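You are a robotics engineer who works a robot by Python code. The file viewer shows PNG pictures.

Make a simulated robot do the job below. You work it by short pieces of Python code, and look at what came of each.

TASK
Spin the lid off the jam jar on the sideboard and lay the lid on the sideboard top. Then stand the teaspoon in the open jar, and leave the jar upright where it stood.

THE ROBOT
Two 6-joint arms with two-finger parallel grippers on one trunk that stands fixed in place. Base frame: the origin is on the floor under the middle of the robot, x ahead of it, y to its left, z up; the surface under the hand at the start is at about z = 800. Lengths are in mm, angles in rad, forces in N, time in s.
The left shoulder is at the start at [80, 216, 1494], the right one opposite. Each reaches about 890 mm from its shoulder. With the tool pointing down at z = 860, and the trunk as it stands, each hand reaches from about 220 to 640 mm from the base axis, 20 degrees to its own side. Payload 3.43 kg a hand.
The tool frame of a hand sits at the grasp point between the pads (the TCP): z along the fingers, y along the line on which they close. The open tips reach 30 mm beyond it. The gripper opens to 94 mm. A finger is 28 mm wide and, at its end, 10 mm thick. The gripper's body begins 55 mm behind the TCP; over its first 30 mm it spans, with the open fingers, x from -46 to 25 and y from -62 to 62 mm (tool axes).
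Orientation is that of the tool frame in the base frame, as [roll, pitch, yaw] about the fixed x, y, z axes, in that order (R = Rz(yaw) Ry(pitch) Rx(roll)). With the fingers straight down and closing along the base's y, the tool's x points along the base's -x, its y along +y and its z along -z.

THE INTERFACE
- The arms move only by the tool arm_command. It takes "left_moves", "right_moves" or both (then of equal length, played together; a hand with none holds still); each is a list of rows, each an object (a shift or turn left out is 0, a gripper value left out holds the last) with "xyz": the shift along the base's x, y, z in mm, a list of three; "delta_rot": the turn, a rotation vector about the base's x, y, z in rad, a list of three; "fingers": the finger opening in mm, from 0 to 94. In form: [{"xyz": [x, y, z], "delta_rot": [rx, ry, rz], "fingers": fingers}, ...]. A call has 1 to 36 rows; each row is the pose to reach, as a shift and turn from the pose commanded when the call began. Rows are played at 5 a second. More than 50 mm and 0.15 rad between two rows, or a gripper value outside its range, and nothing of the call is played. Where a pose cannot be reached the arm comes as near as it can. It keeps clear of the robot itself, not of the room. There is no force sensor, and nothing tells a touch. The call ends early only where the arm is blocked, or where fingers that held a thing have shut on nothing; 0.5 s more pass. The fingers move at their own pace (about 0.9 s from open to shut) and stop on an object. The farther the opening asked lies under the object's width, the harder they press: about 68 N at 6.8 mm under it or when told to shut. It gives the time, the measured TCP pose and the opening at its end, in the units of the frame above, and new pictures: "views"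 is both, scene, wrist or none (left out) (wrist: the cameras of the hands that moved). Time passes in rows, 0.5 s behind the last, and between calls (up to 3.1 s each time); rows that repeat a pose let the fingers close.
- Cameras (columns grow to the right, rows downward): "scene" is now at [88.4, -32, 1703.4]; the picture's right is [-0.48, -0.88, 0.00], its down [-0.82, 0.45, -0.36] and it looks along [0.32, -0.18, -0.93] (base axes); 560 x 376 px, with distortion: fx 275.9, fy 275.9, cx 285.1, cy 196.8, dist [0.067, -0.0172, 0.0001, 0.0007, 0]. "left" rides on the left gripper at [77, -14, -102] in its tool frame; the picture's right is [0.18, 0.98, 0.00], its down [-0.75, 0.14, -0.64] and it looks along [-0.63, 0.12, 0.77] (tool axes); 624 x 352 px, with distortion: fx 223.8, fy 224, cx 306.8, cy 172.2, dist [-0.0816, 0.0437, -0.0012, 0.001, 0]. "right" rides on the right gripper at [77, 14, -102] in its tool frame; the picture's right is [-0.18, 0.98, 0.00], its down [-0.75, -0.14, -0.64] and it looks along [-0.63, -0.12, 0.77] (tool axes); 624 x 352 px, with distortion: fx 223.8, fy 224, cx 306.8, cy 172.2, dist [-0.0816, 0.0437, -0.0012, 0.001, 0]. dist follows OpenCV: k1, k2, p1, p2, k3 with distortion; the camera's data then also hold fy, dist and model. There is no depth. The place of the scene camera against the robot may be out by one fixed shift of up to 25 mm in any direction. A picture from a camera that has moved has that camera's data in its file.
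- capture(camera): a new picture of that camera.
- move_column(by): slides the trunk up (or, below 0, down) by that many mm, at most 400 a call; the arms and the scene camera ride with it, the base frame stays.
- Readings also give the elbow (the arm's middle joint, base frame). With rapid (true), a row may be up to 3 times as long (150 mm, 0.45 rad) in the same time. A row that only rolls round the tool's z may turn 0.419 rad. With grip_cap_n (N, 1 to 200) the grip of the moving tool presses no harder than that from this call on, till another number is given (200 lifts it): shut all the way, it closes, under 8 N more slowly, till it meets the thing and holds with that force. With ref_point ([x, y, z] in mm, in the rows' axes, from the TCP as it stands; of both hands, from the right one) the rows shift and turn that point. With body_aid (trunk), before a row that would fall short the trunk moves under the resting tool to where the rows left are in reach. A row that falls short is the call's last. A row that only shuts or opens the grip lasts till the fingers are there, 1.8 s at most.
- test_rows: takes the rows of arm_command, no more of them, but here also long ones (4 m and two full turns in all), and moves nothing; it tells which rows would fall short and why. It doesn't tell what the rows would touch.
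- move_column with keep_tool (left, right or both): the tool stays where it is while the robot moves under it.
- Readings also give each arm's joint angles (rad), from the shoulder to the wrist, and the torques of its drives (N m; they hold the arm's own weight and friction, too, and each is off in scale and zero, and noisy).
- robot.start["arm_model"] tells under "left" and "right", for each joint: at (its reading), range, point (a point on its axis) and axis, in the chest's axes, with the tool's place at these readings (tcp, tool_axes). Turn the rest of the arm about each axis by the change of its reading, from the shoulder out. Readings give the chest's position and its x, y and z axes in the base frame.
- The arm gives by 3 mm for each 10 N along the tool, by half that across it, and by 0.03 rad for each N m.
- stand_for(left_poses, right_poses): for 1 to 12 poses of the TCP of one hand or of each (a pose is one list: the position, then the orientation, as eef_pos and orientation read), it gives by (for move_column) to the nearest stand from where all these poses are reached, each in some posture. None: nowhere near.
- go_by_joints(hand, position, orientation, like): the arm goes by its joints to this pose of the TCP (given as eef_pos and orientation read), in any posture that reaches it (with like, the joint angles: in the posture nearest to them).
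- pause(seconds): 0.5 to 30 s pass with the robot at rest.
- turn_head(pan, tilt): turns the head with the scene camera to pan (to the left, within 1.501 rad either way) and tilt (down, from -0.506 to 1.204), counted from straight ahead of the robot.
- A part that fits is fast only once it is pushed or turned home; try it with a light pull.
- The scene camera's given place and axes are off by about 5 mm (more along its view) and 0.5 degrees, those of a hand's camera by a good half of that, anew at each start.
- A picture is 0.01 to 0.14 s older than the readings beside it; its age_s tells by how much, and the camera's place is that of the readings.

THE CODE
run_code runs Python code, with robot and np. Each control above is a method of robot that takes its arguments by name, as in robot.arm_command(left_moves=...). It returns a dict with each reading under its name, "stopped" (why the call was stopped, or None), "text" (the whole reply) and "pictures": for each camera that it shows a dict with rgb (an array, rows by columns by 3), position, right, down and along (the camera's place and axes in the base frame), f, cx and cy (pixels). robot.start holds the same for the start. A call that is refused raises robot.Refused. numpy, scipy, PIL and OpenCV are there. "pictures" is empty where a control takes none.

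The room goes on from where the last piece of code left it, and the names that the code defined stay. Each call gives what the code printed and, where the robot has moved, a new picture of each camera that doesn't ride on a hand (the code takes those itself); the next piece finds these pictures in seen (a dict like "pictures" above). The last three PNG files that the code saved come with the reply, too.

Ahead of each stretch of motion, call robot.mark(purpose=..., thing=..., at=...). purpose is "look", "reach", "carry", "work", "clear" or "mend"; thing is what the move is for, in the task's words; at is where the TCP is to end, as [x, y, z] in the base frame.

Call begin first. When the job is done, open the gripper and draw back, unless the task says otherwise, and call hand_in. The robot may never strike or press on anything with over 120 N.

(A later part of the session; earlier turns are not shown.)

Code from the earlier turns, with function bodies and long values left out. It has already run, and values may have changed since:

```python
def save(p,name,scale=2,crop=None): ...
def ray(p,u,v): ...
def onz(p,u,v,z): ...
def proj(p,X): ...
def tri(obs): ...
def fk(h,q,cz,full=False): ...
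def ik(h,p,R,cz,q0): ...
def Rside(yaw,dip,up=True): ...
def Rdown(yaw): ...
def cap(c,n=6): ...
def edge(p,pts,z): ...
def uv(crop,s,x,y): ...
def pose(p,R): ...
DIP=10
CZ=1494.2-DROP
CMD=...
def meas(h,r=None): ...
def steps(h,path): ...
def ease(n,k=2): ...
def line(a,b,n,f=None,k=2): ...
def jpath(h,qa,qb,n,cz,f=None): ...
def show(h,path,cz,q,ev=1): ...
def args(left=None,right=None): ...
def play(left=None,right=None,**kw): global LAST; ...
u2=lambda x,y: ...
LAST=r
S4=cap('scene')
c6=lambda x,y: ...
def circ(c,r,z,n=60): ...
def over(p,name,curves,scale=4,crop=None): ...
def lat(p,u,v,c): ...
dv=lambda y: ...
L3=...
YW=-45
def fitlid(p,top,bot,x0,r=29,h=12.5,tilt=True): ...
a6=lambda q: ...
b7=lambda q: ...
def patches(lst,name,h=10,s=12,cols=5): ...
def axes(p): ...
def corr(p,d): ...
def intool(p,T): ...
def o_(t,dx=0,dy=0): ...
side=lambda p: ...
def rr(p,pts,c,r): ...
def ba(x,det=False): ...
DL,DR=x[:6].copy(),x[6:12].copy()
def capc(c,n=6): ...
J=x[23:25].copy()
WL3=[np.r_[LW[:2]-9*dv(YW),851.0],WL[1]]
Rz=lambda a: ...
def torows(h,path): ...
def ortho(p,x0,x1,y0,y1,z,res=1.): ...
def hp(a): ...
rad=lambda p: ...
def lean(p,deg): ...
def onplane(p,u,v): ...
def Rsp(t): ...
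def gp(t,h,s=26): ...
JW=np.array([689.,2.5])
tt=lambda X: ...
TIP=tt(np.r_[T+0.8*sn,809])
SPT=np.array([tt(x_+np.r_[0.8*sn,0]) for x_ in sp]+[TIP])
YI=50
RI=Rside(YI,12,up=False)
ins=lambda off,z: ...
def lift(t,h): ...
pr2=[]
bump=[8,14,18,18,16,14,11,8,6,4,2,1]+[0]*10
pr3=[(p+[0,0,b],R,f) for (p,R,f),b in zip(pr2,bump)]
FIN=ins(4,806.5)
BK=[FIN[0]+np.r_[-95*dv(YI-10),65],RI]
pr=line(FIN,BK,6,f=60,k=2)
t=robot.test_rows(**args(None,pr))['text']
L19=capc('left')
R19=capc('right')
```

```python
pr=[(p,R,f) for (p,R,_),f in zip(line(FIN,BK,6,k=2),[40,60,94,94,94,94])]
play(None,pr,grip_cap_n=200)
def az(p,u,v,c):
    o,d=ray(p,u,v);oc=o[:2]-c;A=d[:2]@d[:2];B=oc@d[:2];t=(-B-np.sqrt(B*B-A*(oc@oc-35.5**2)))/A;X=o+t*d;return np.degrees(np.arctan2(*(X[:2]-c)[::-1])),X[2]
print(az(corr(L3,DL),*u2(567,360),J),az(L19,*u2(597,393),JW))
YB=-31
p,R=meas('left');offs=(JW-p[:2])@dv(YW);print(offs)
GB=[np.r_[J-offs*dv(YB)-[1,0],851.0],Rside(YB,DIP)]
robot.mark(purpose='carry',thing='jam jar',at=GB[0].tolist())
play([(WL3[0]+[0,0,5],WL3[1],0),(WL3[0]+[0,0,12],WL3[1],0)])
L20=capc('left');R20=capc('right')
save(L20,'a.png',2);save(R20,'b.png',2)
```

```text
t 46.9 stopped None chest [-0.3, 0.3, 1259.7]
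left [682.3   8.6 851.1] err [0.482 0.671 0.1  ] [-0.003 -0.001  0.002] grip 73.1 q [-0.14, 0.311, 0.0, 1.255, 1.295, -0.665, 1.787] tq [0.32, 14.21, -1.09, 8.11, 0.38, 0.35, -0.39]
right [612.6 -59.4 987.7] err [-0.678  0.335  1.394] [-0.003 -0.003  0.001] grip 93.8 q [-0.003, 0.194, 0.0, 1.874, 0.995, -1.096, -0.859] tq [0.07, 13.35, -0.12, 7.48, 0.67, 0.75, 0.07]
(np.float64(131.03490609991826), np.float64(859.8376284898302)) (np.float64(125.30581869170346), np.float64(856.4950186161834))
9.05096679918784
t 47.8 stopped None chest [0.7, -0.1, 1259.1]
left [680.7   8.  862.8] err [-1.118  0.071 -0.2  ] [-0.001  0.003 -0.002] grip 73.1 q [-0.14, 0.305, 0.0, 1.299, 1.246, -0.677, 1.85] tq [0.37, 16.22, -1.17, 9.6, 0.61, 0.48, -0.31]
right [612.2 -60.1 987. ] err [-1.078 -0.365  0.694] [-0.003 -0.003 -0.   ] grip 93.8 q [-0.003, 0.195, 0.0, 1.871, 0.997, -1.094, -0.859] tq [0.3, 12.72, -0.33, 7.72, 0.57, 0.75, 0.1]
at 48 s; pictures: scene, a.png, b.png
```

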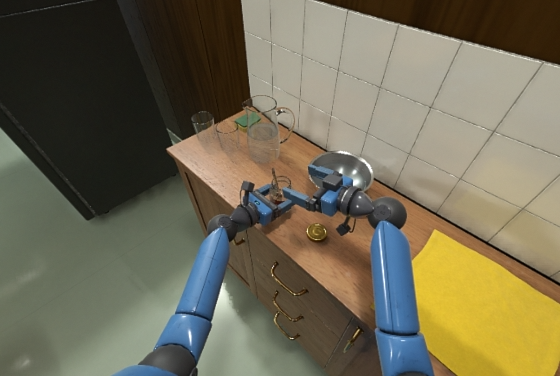

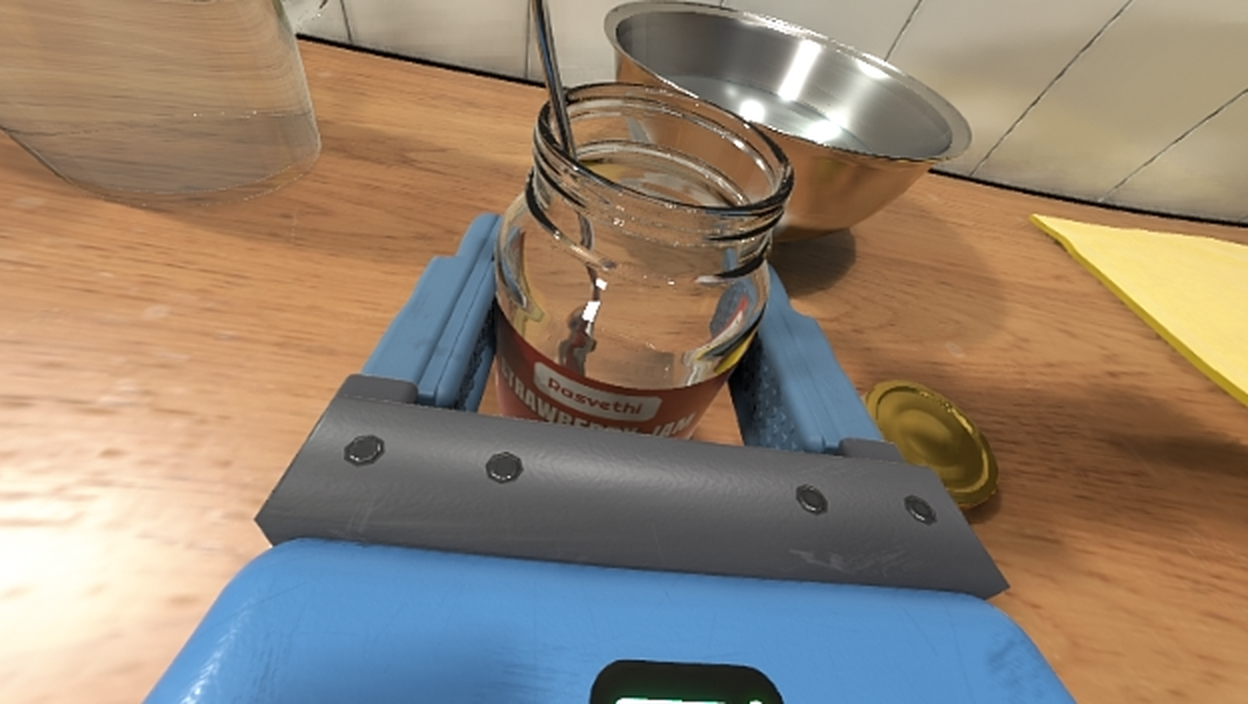

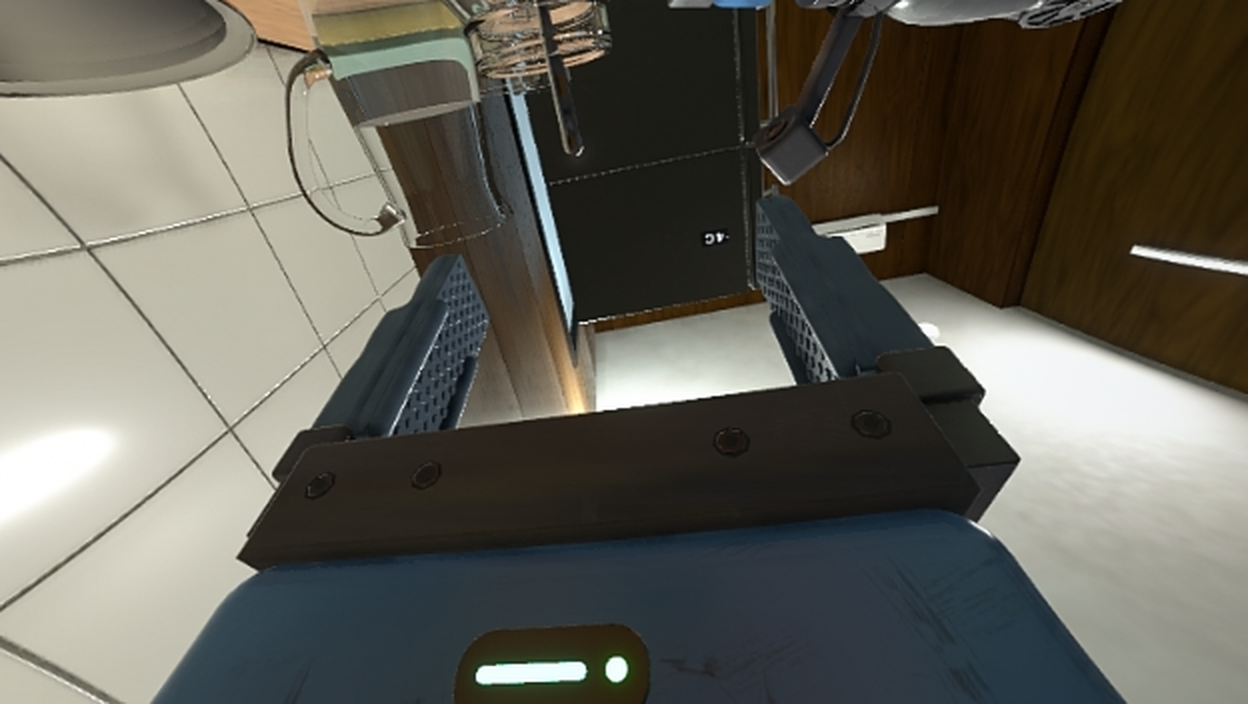

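```python
YB=-34
GB=[np.r_[J-offs*dv(YB)-[1,0],851.0],Rside(YB,DIP)]
pl=line(CMD['left'],[GB[0]+[0,0,12],GB[1]],11,f=0,k=3)
pl[-1]=(GB[0]+[0,0,8],GB[1],0)
pl+=[(GB[0]+[0,0,3],GB[1],0),(GB[0],GB[1],0)]
print(ik('left',*GB,CZ,LAST['left_joint angles']))
t=robot.test_rows(**args(pl))['text'];print(t)
if t.startswith('every'):
    robot.mark(purpose='carry',thing='jam jar',at=GB[0].tolist())
    play(pl)
    L21=capc('left')
    over(L21,'a.png',[circ(J,27,902)],2)
```

```text
(array([ 0.086,  0.732,  0.   ,  0.543,  1.663, -0.671,  1.314]), 0.0)
every row is in reach
t 50.7 stopped None chest [0.4, -0.2, 1259.2]
left [807.4 152.8 850.6] err [-0.493  1.173 -0.4  ] [-0.001  0.001 -0.004] grip 73.1 q [0.089, 0.735, 0.0, 0.538, 1.663, -0.679, 1.312] tq [0.63, 20.92, -0.76, 7.77, 0.47, -0.32, -0.27]
right [611.9 -60.2 987.2] err [-1.378 -0.465  0.894] [-0.002 -0.005 -0.002] grip 93.8 q [-0.003, 0.195, 0.0, 1.871, 0.997, -1.094, -0.86] tq [0.42, 12.78, -0.21, 7.54, 0.59, 0.73, 0.09]
at 51 s; pictures: scene, a.png
```

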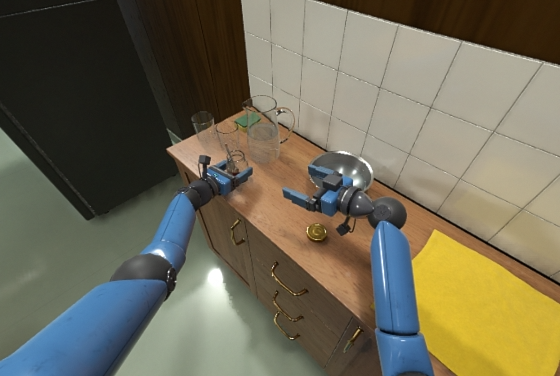

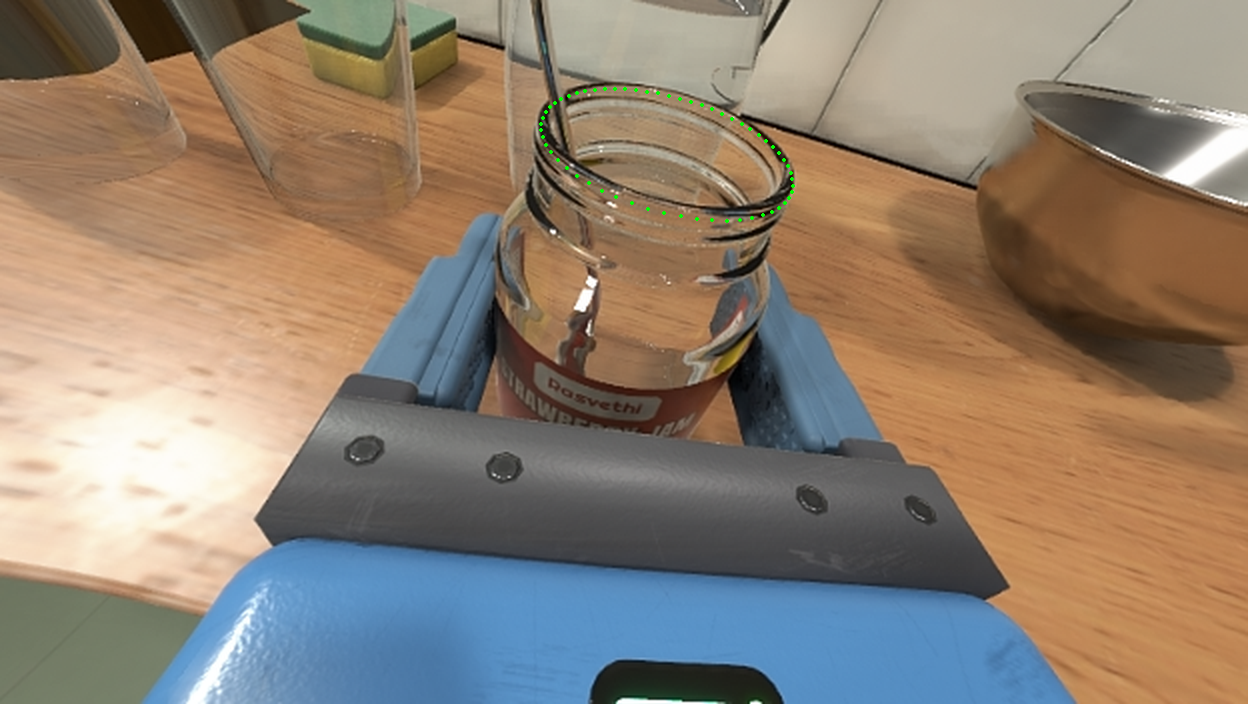

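```python
OUT=[GB[0]+np.r_[-140*dv(YB),55],GB[1]]
pl=line(GB,OUT,7,f=94,k=2)
t=robot.test_rows(**args(pl))['text'];print(t)
if t.startswith('every'):
    robot.mark(purpose='clear',thing='jam jar',at=OUT[0].tolist())
    play([(GB[0],GB[1],94)])
    if LAST['left_grip_width']>88: play(pl)
    L22=capc('left');S9=cap('scene')
    over(L22,'a.png',[circ(J,27,902)],2)
    save(S9,'b.png',5,(160,80,420,270));save(S4,'c.png',5,(160,80,420,270))
```

```text
every row is in reach
t 52.0 stopped None chest [0.7, -0.1, 1259.1]
left [809.1 151.8 849.9] err [ 1.207  0.173 -1.1  ] [-0.001  0.002 -0.003] grip 94.1 q [0.089, 0.737, 0.0, 0.534, 1.669, -0.677, 1.307] tq [1.12, 20.56, -0.72, 7.78, 0.42, -0.23, -0.31]
right [612.1 -60.  986.9] err [-1.178 -0.265  0.594] [-0.003 -0.003 -0.   ] grip 93.8 q [-0.003, 0.195, 0.0, 1.871, 0.997, -1.094, -0.859] tq [0.19, 13.17, -0.34, 7.38, 0.57, 0.74, 0.11]
t 53.9 stopped None chest [0.4, -0.1, 1259.1]
left [691.9 228.9 905.1] err [ 0.072 -1.014 -0.9  ] [-0.002  0.001 -0.003] grip 94.1 q [0.278, 0.304, 0.0, 1.438, 1.218, -0.935, 1.923] tq [0.58, 15.2, -1.23, 8.13, 0.65, 0.46, -0.34]
right [611.9 -60.1 987.1] err [-1.378 -0.365  0.794] [-0.002 -0.005 -0.002] grip 93.8 q [-0.003, 0.195, 0.0, 1.871, 0.997, -1.094, -0.86] tq [0.16, 12.83, -0.26, 7.77, 0.52, 0.76, 0.11]
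at 54 s; pictures: scene, a.png, b.png, c.png
```

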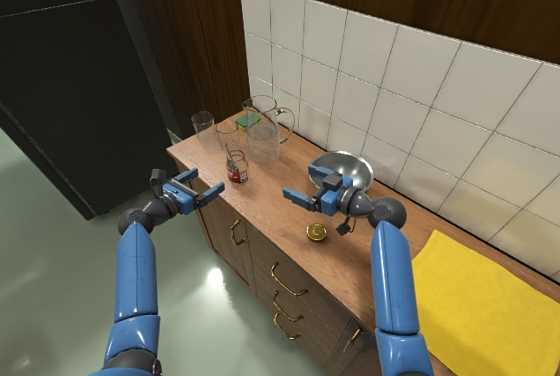

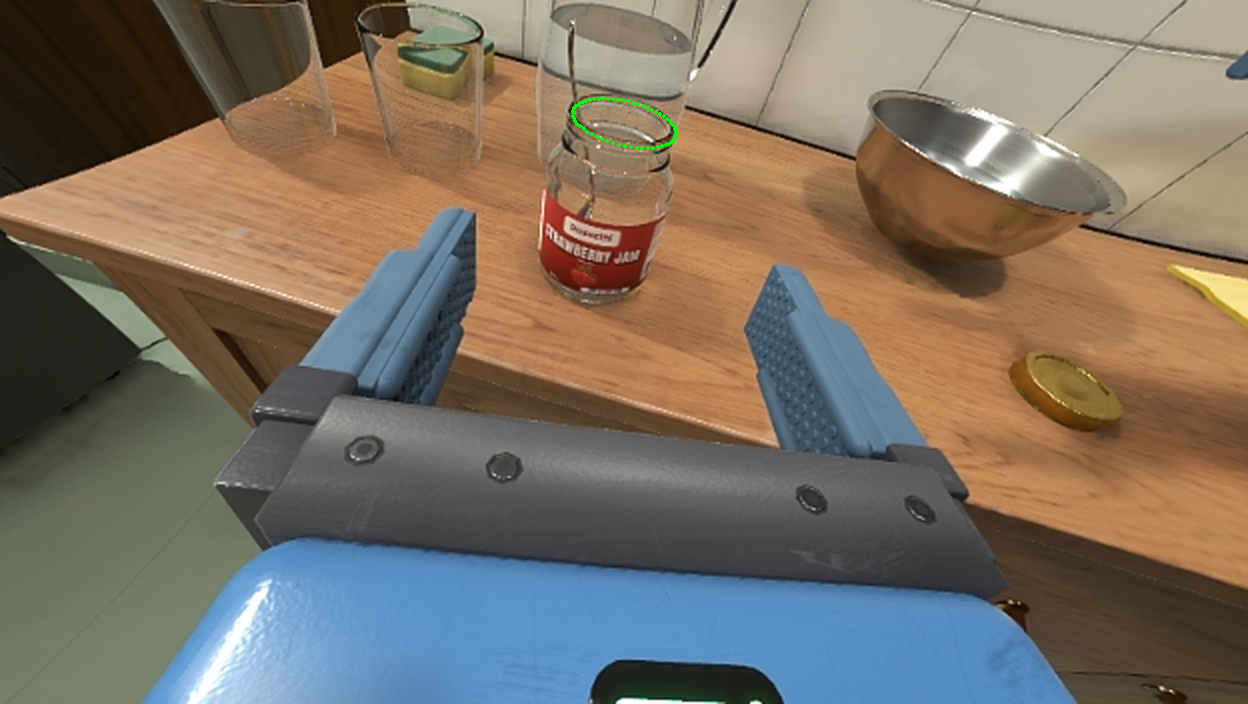

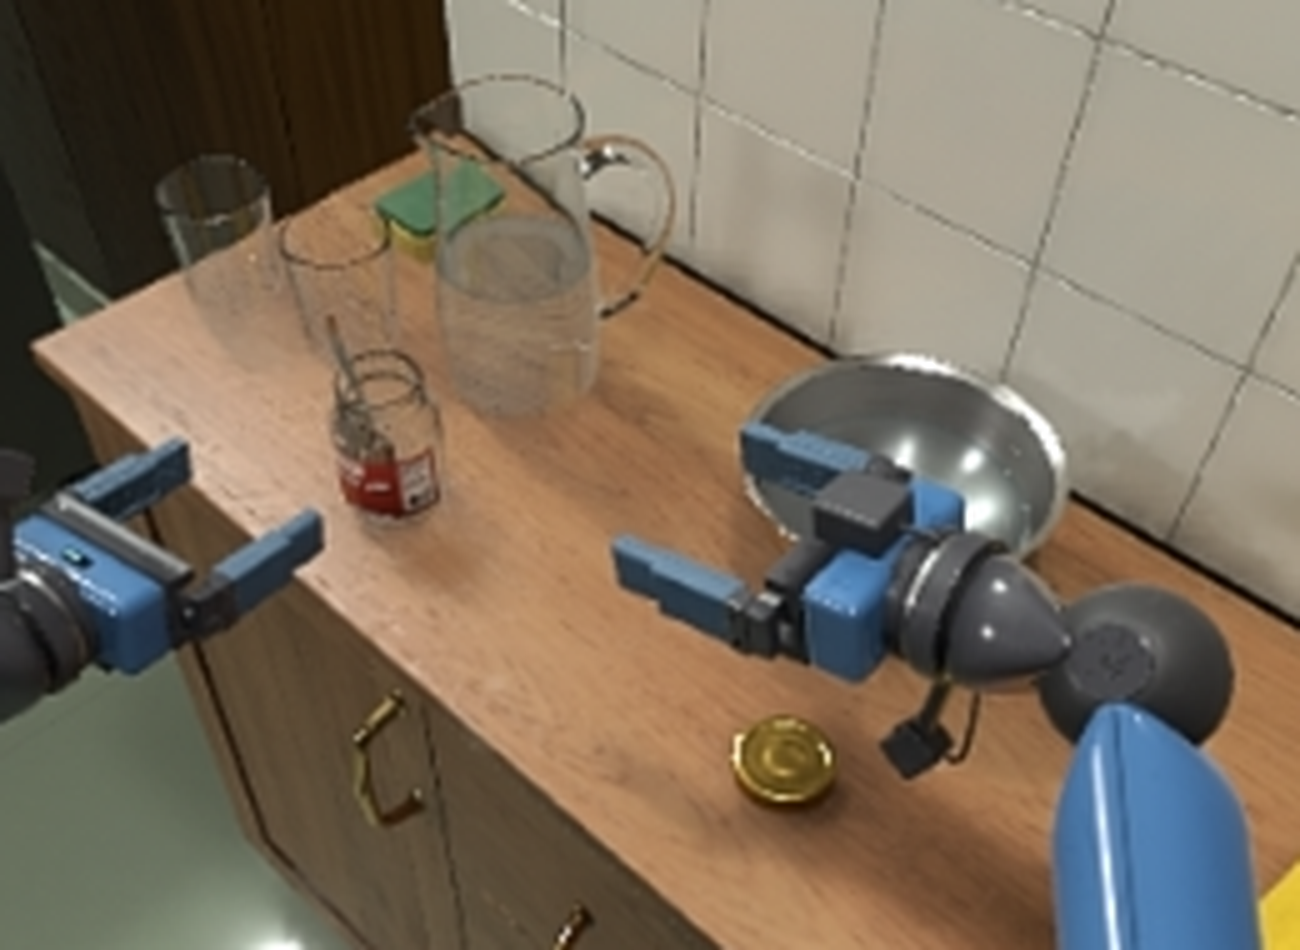

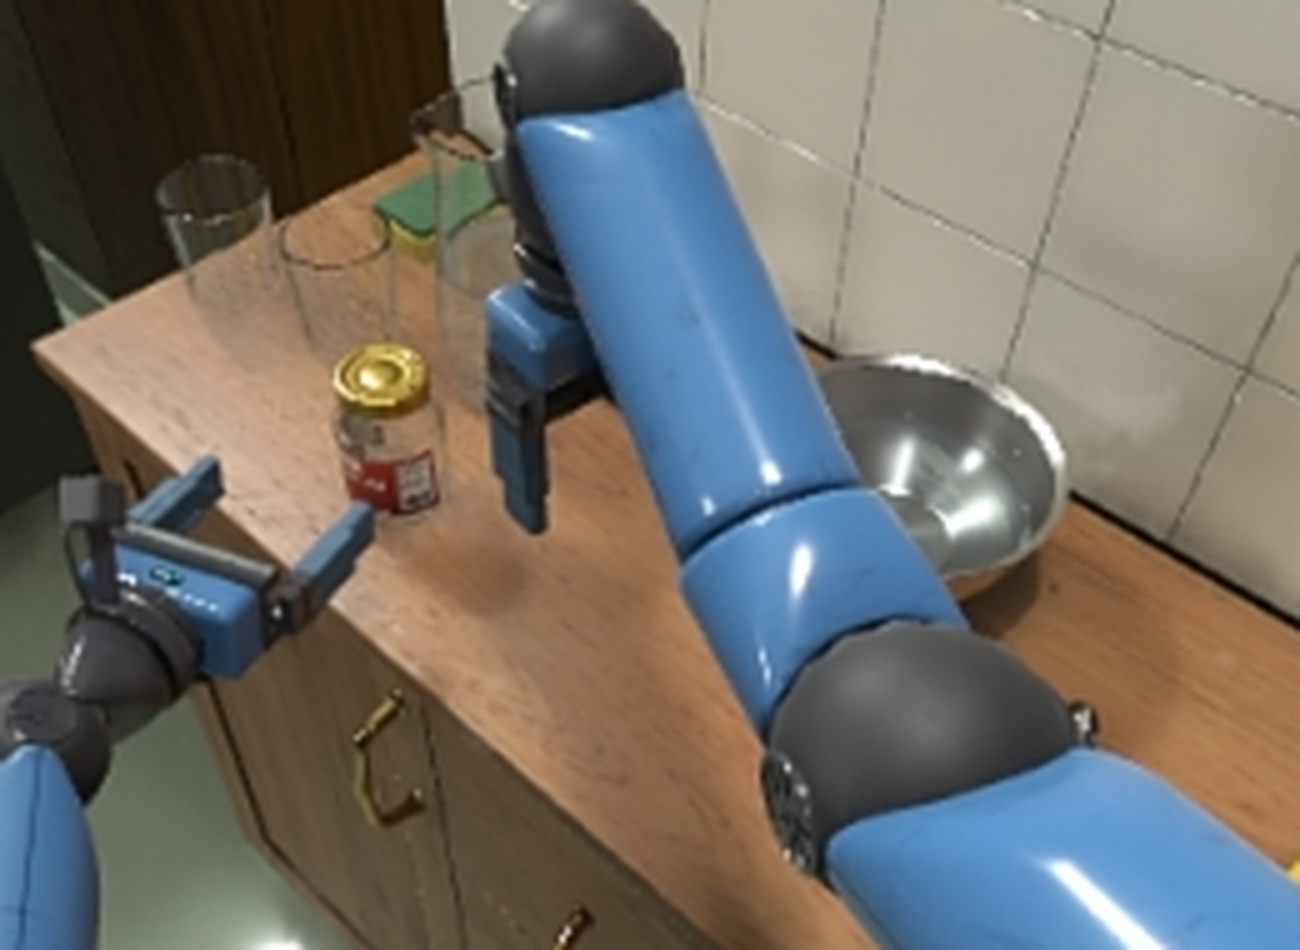

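Request:
hand_in()

```text
Handed in.
```

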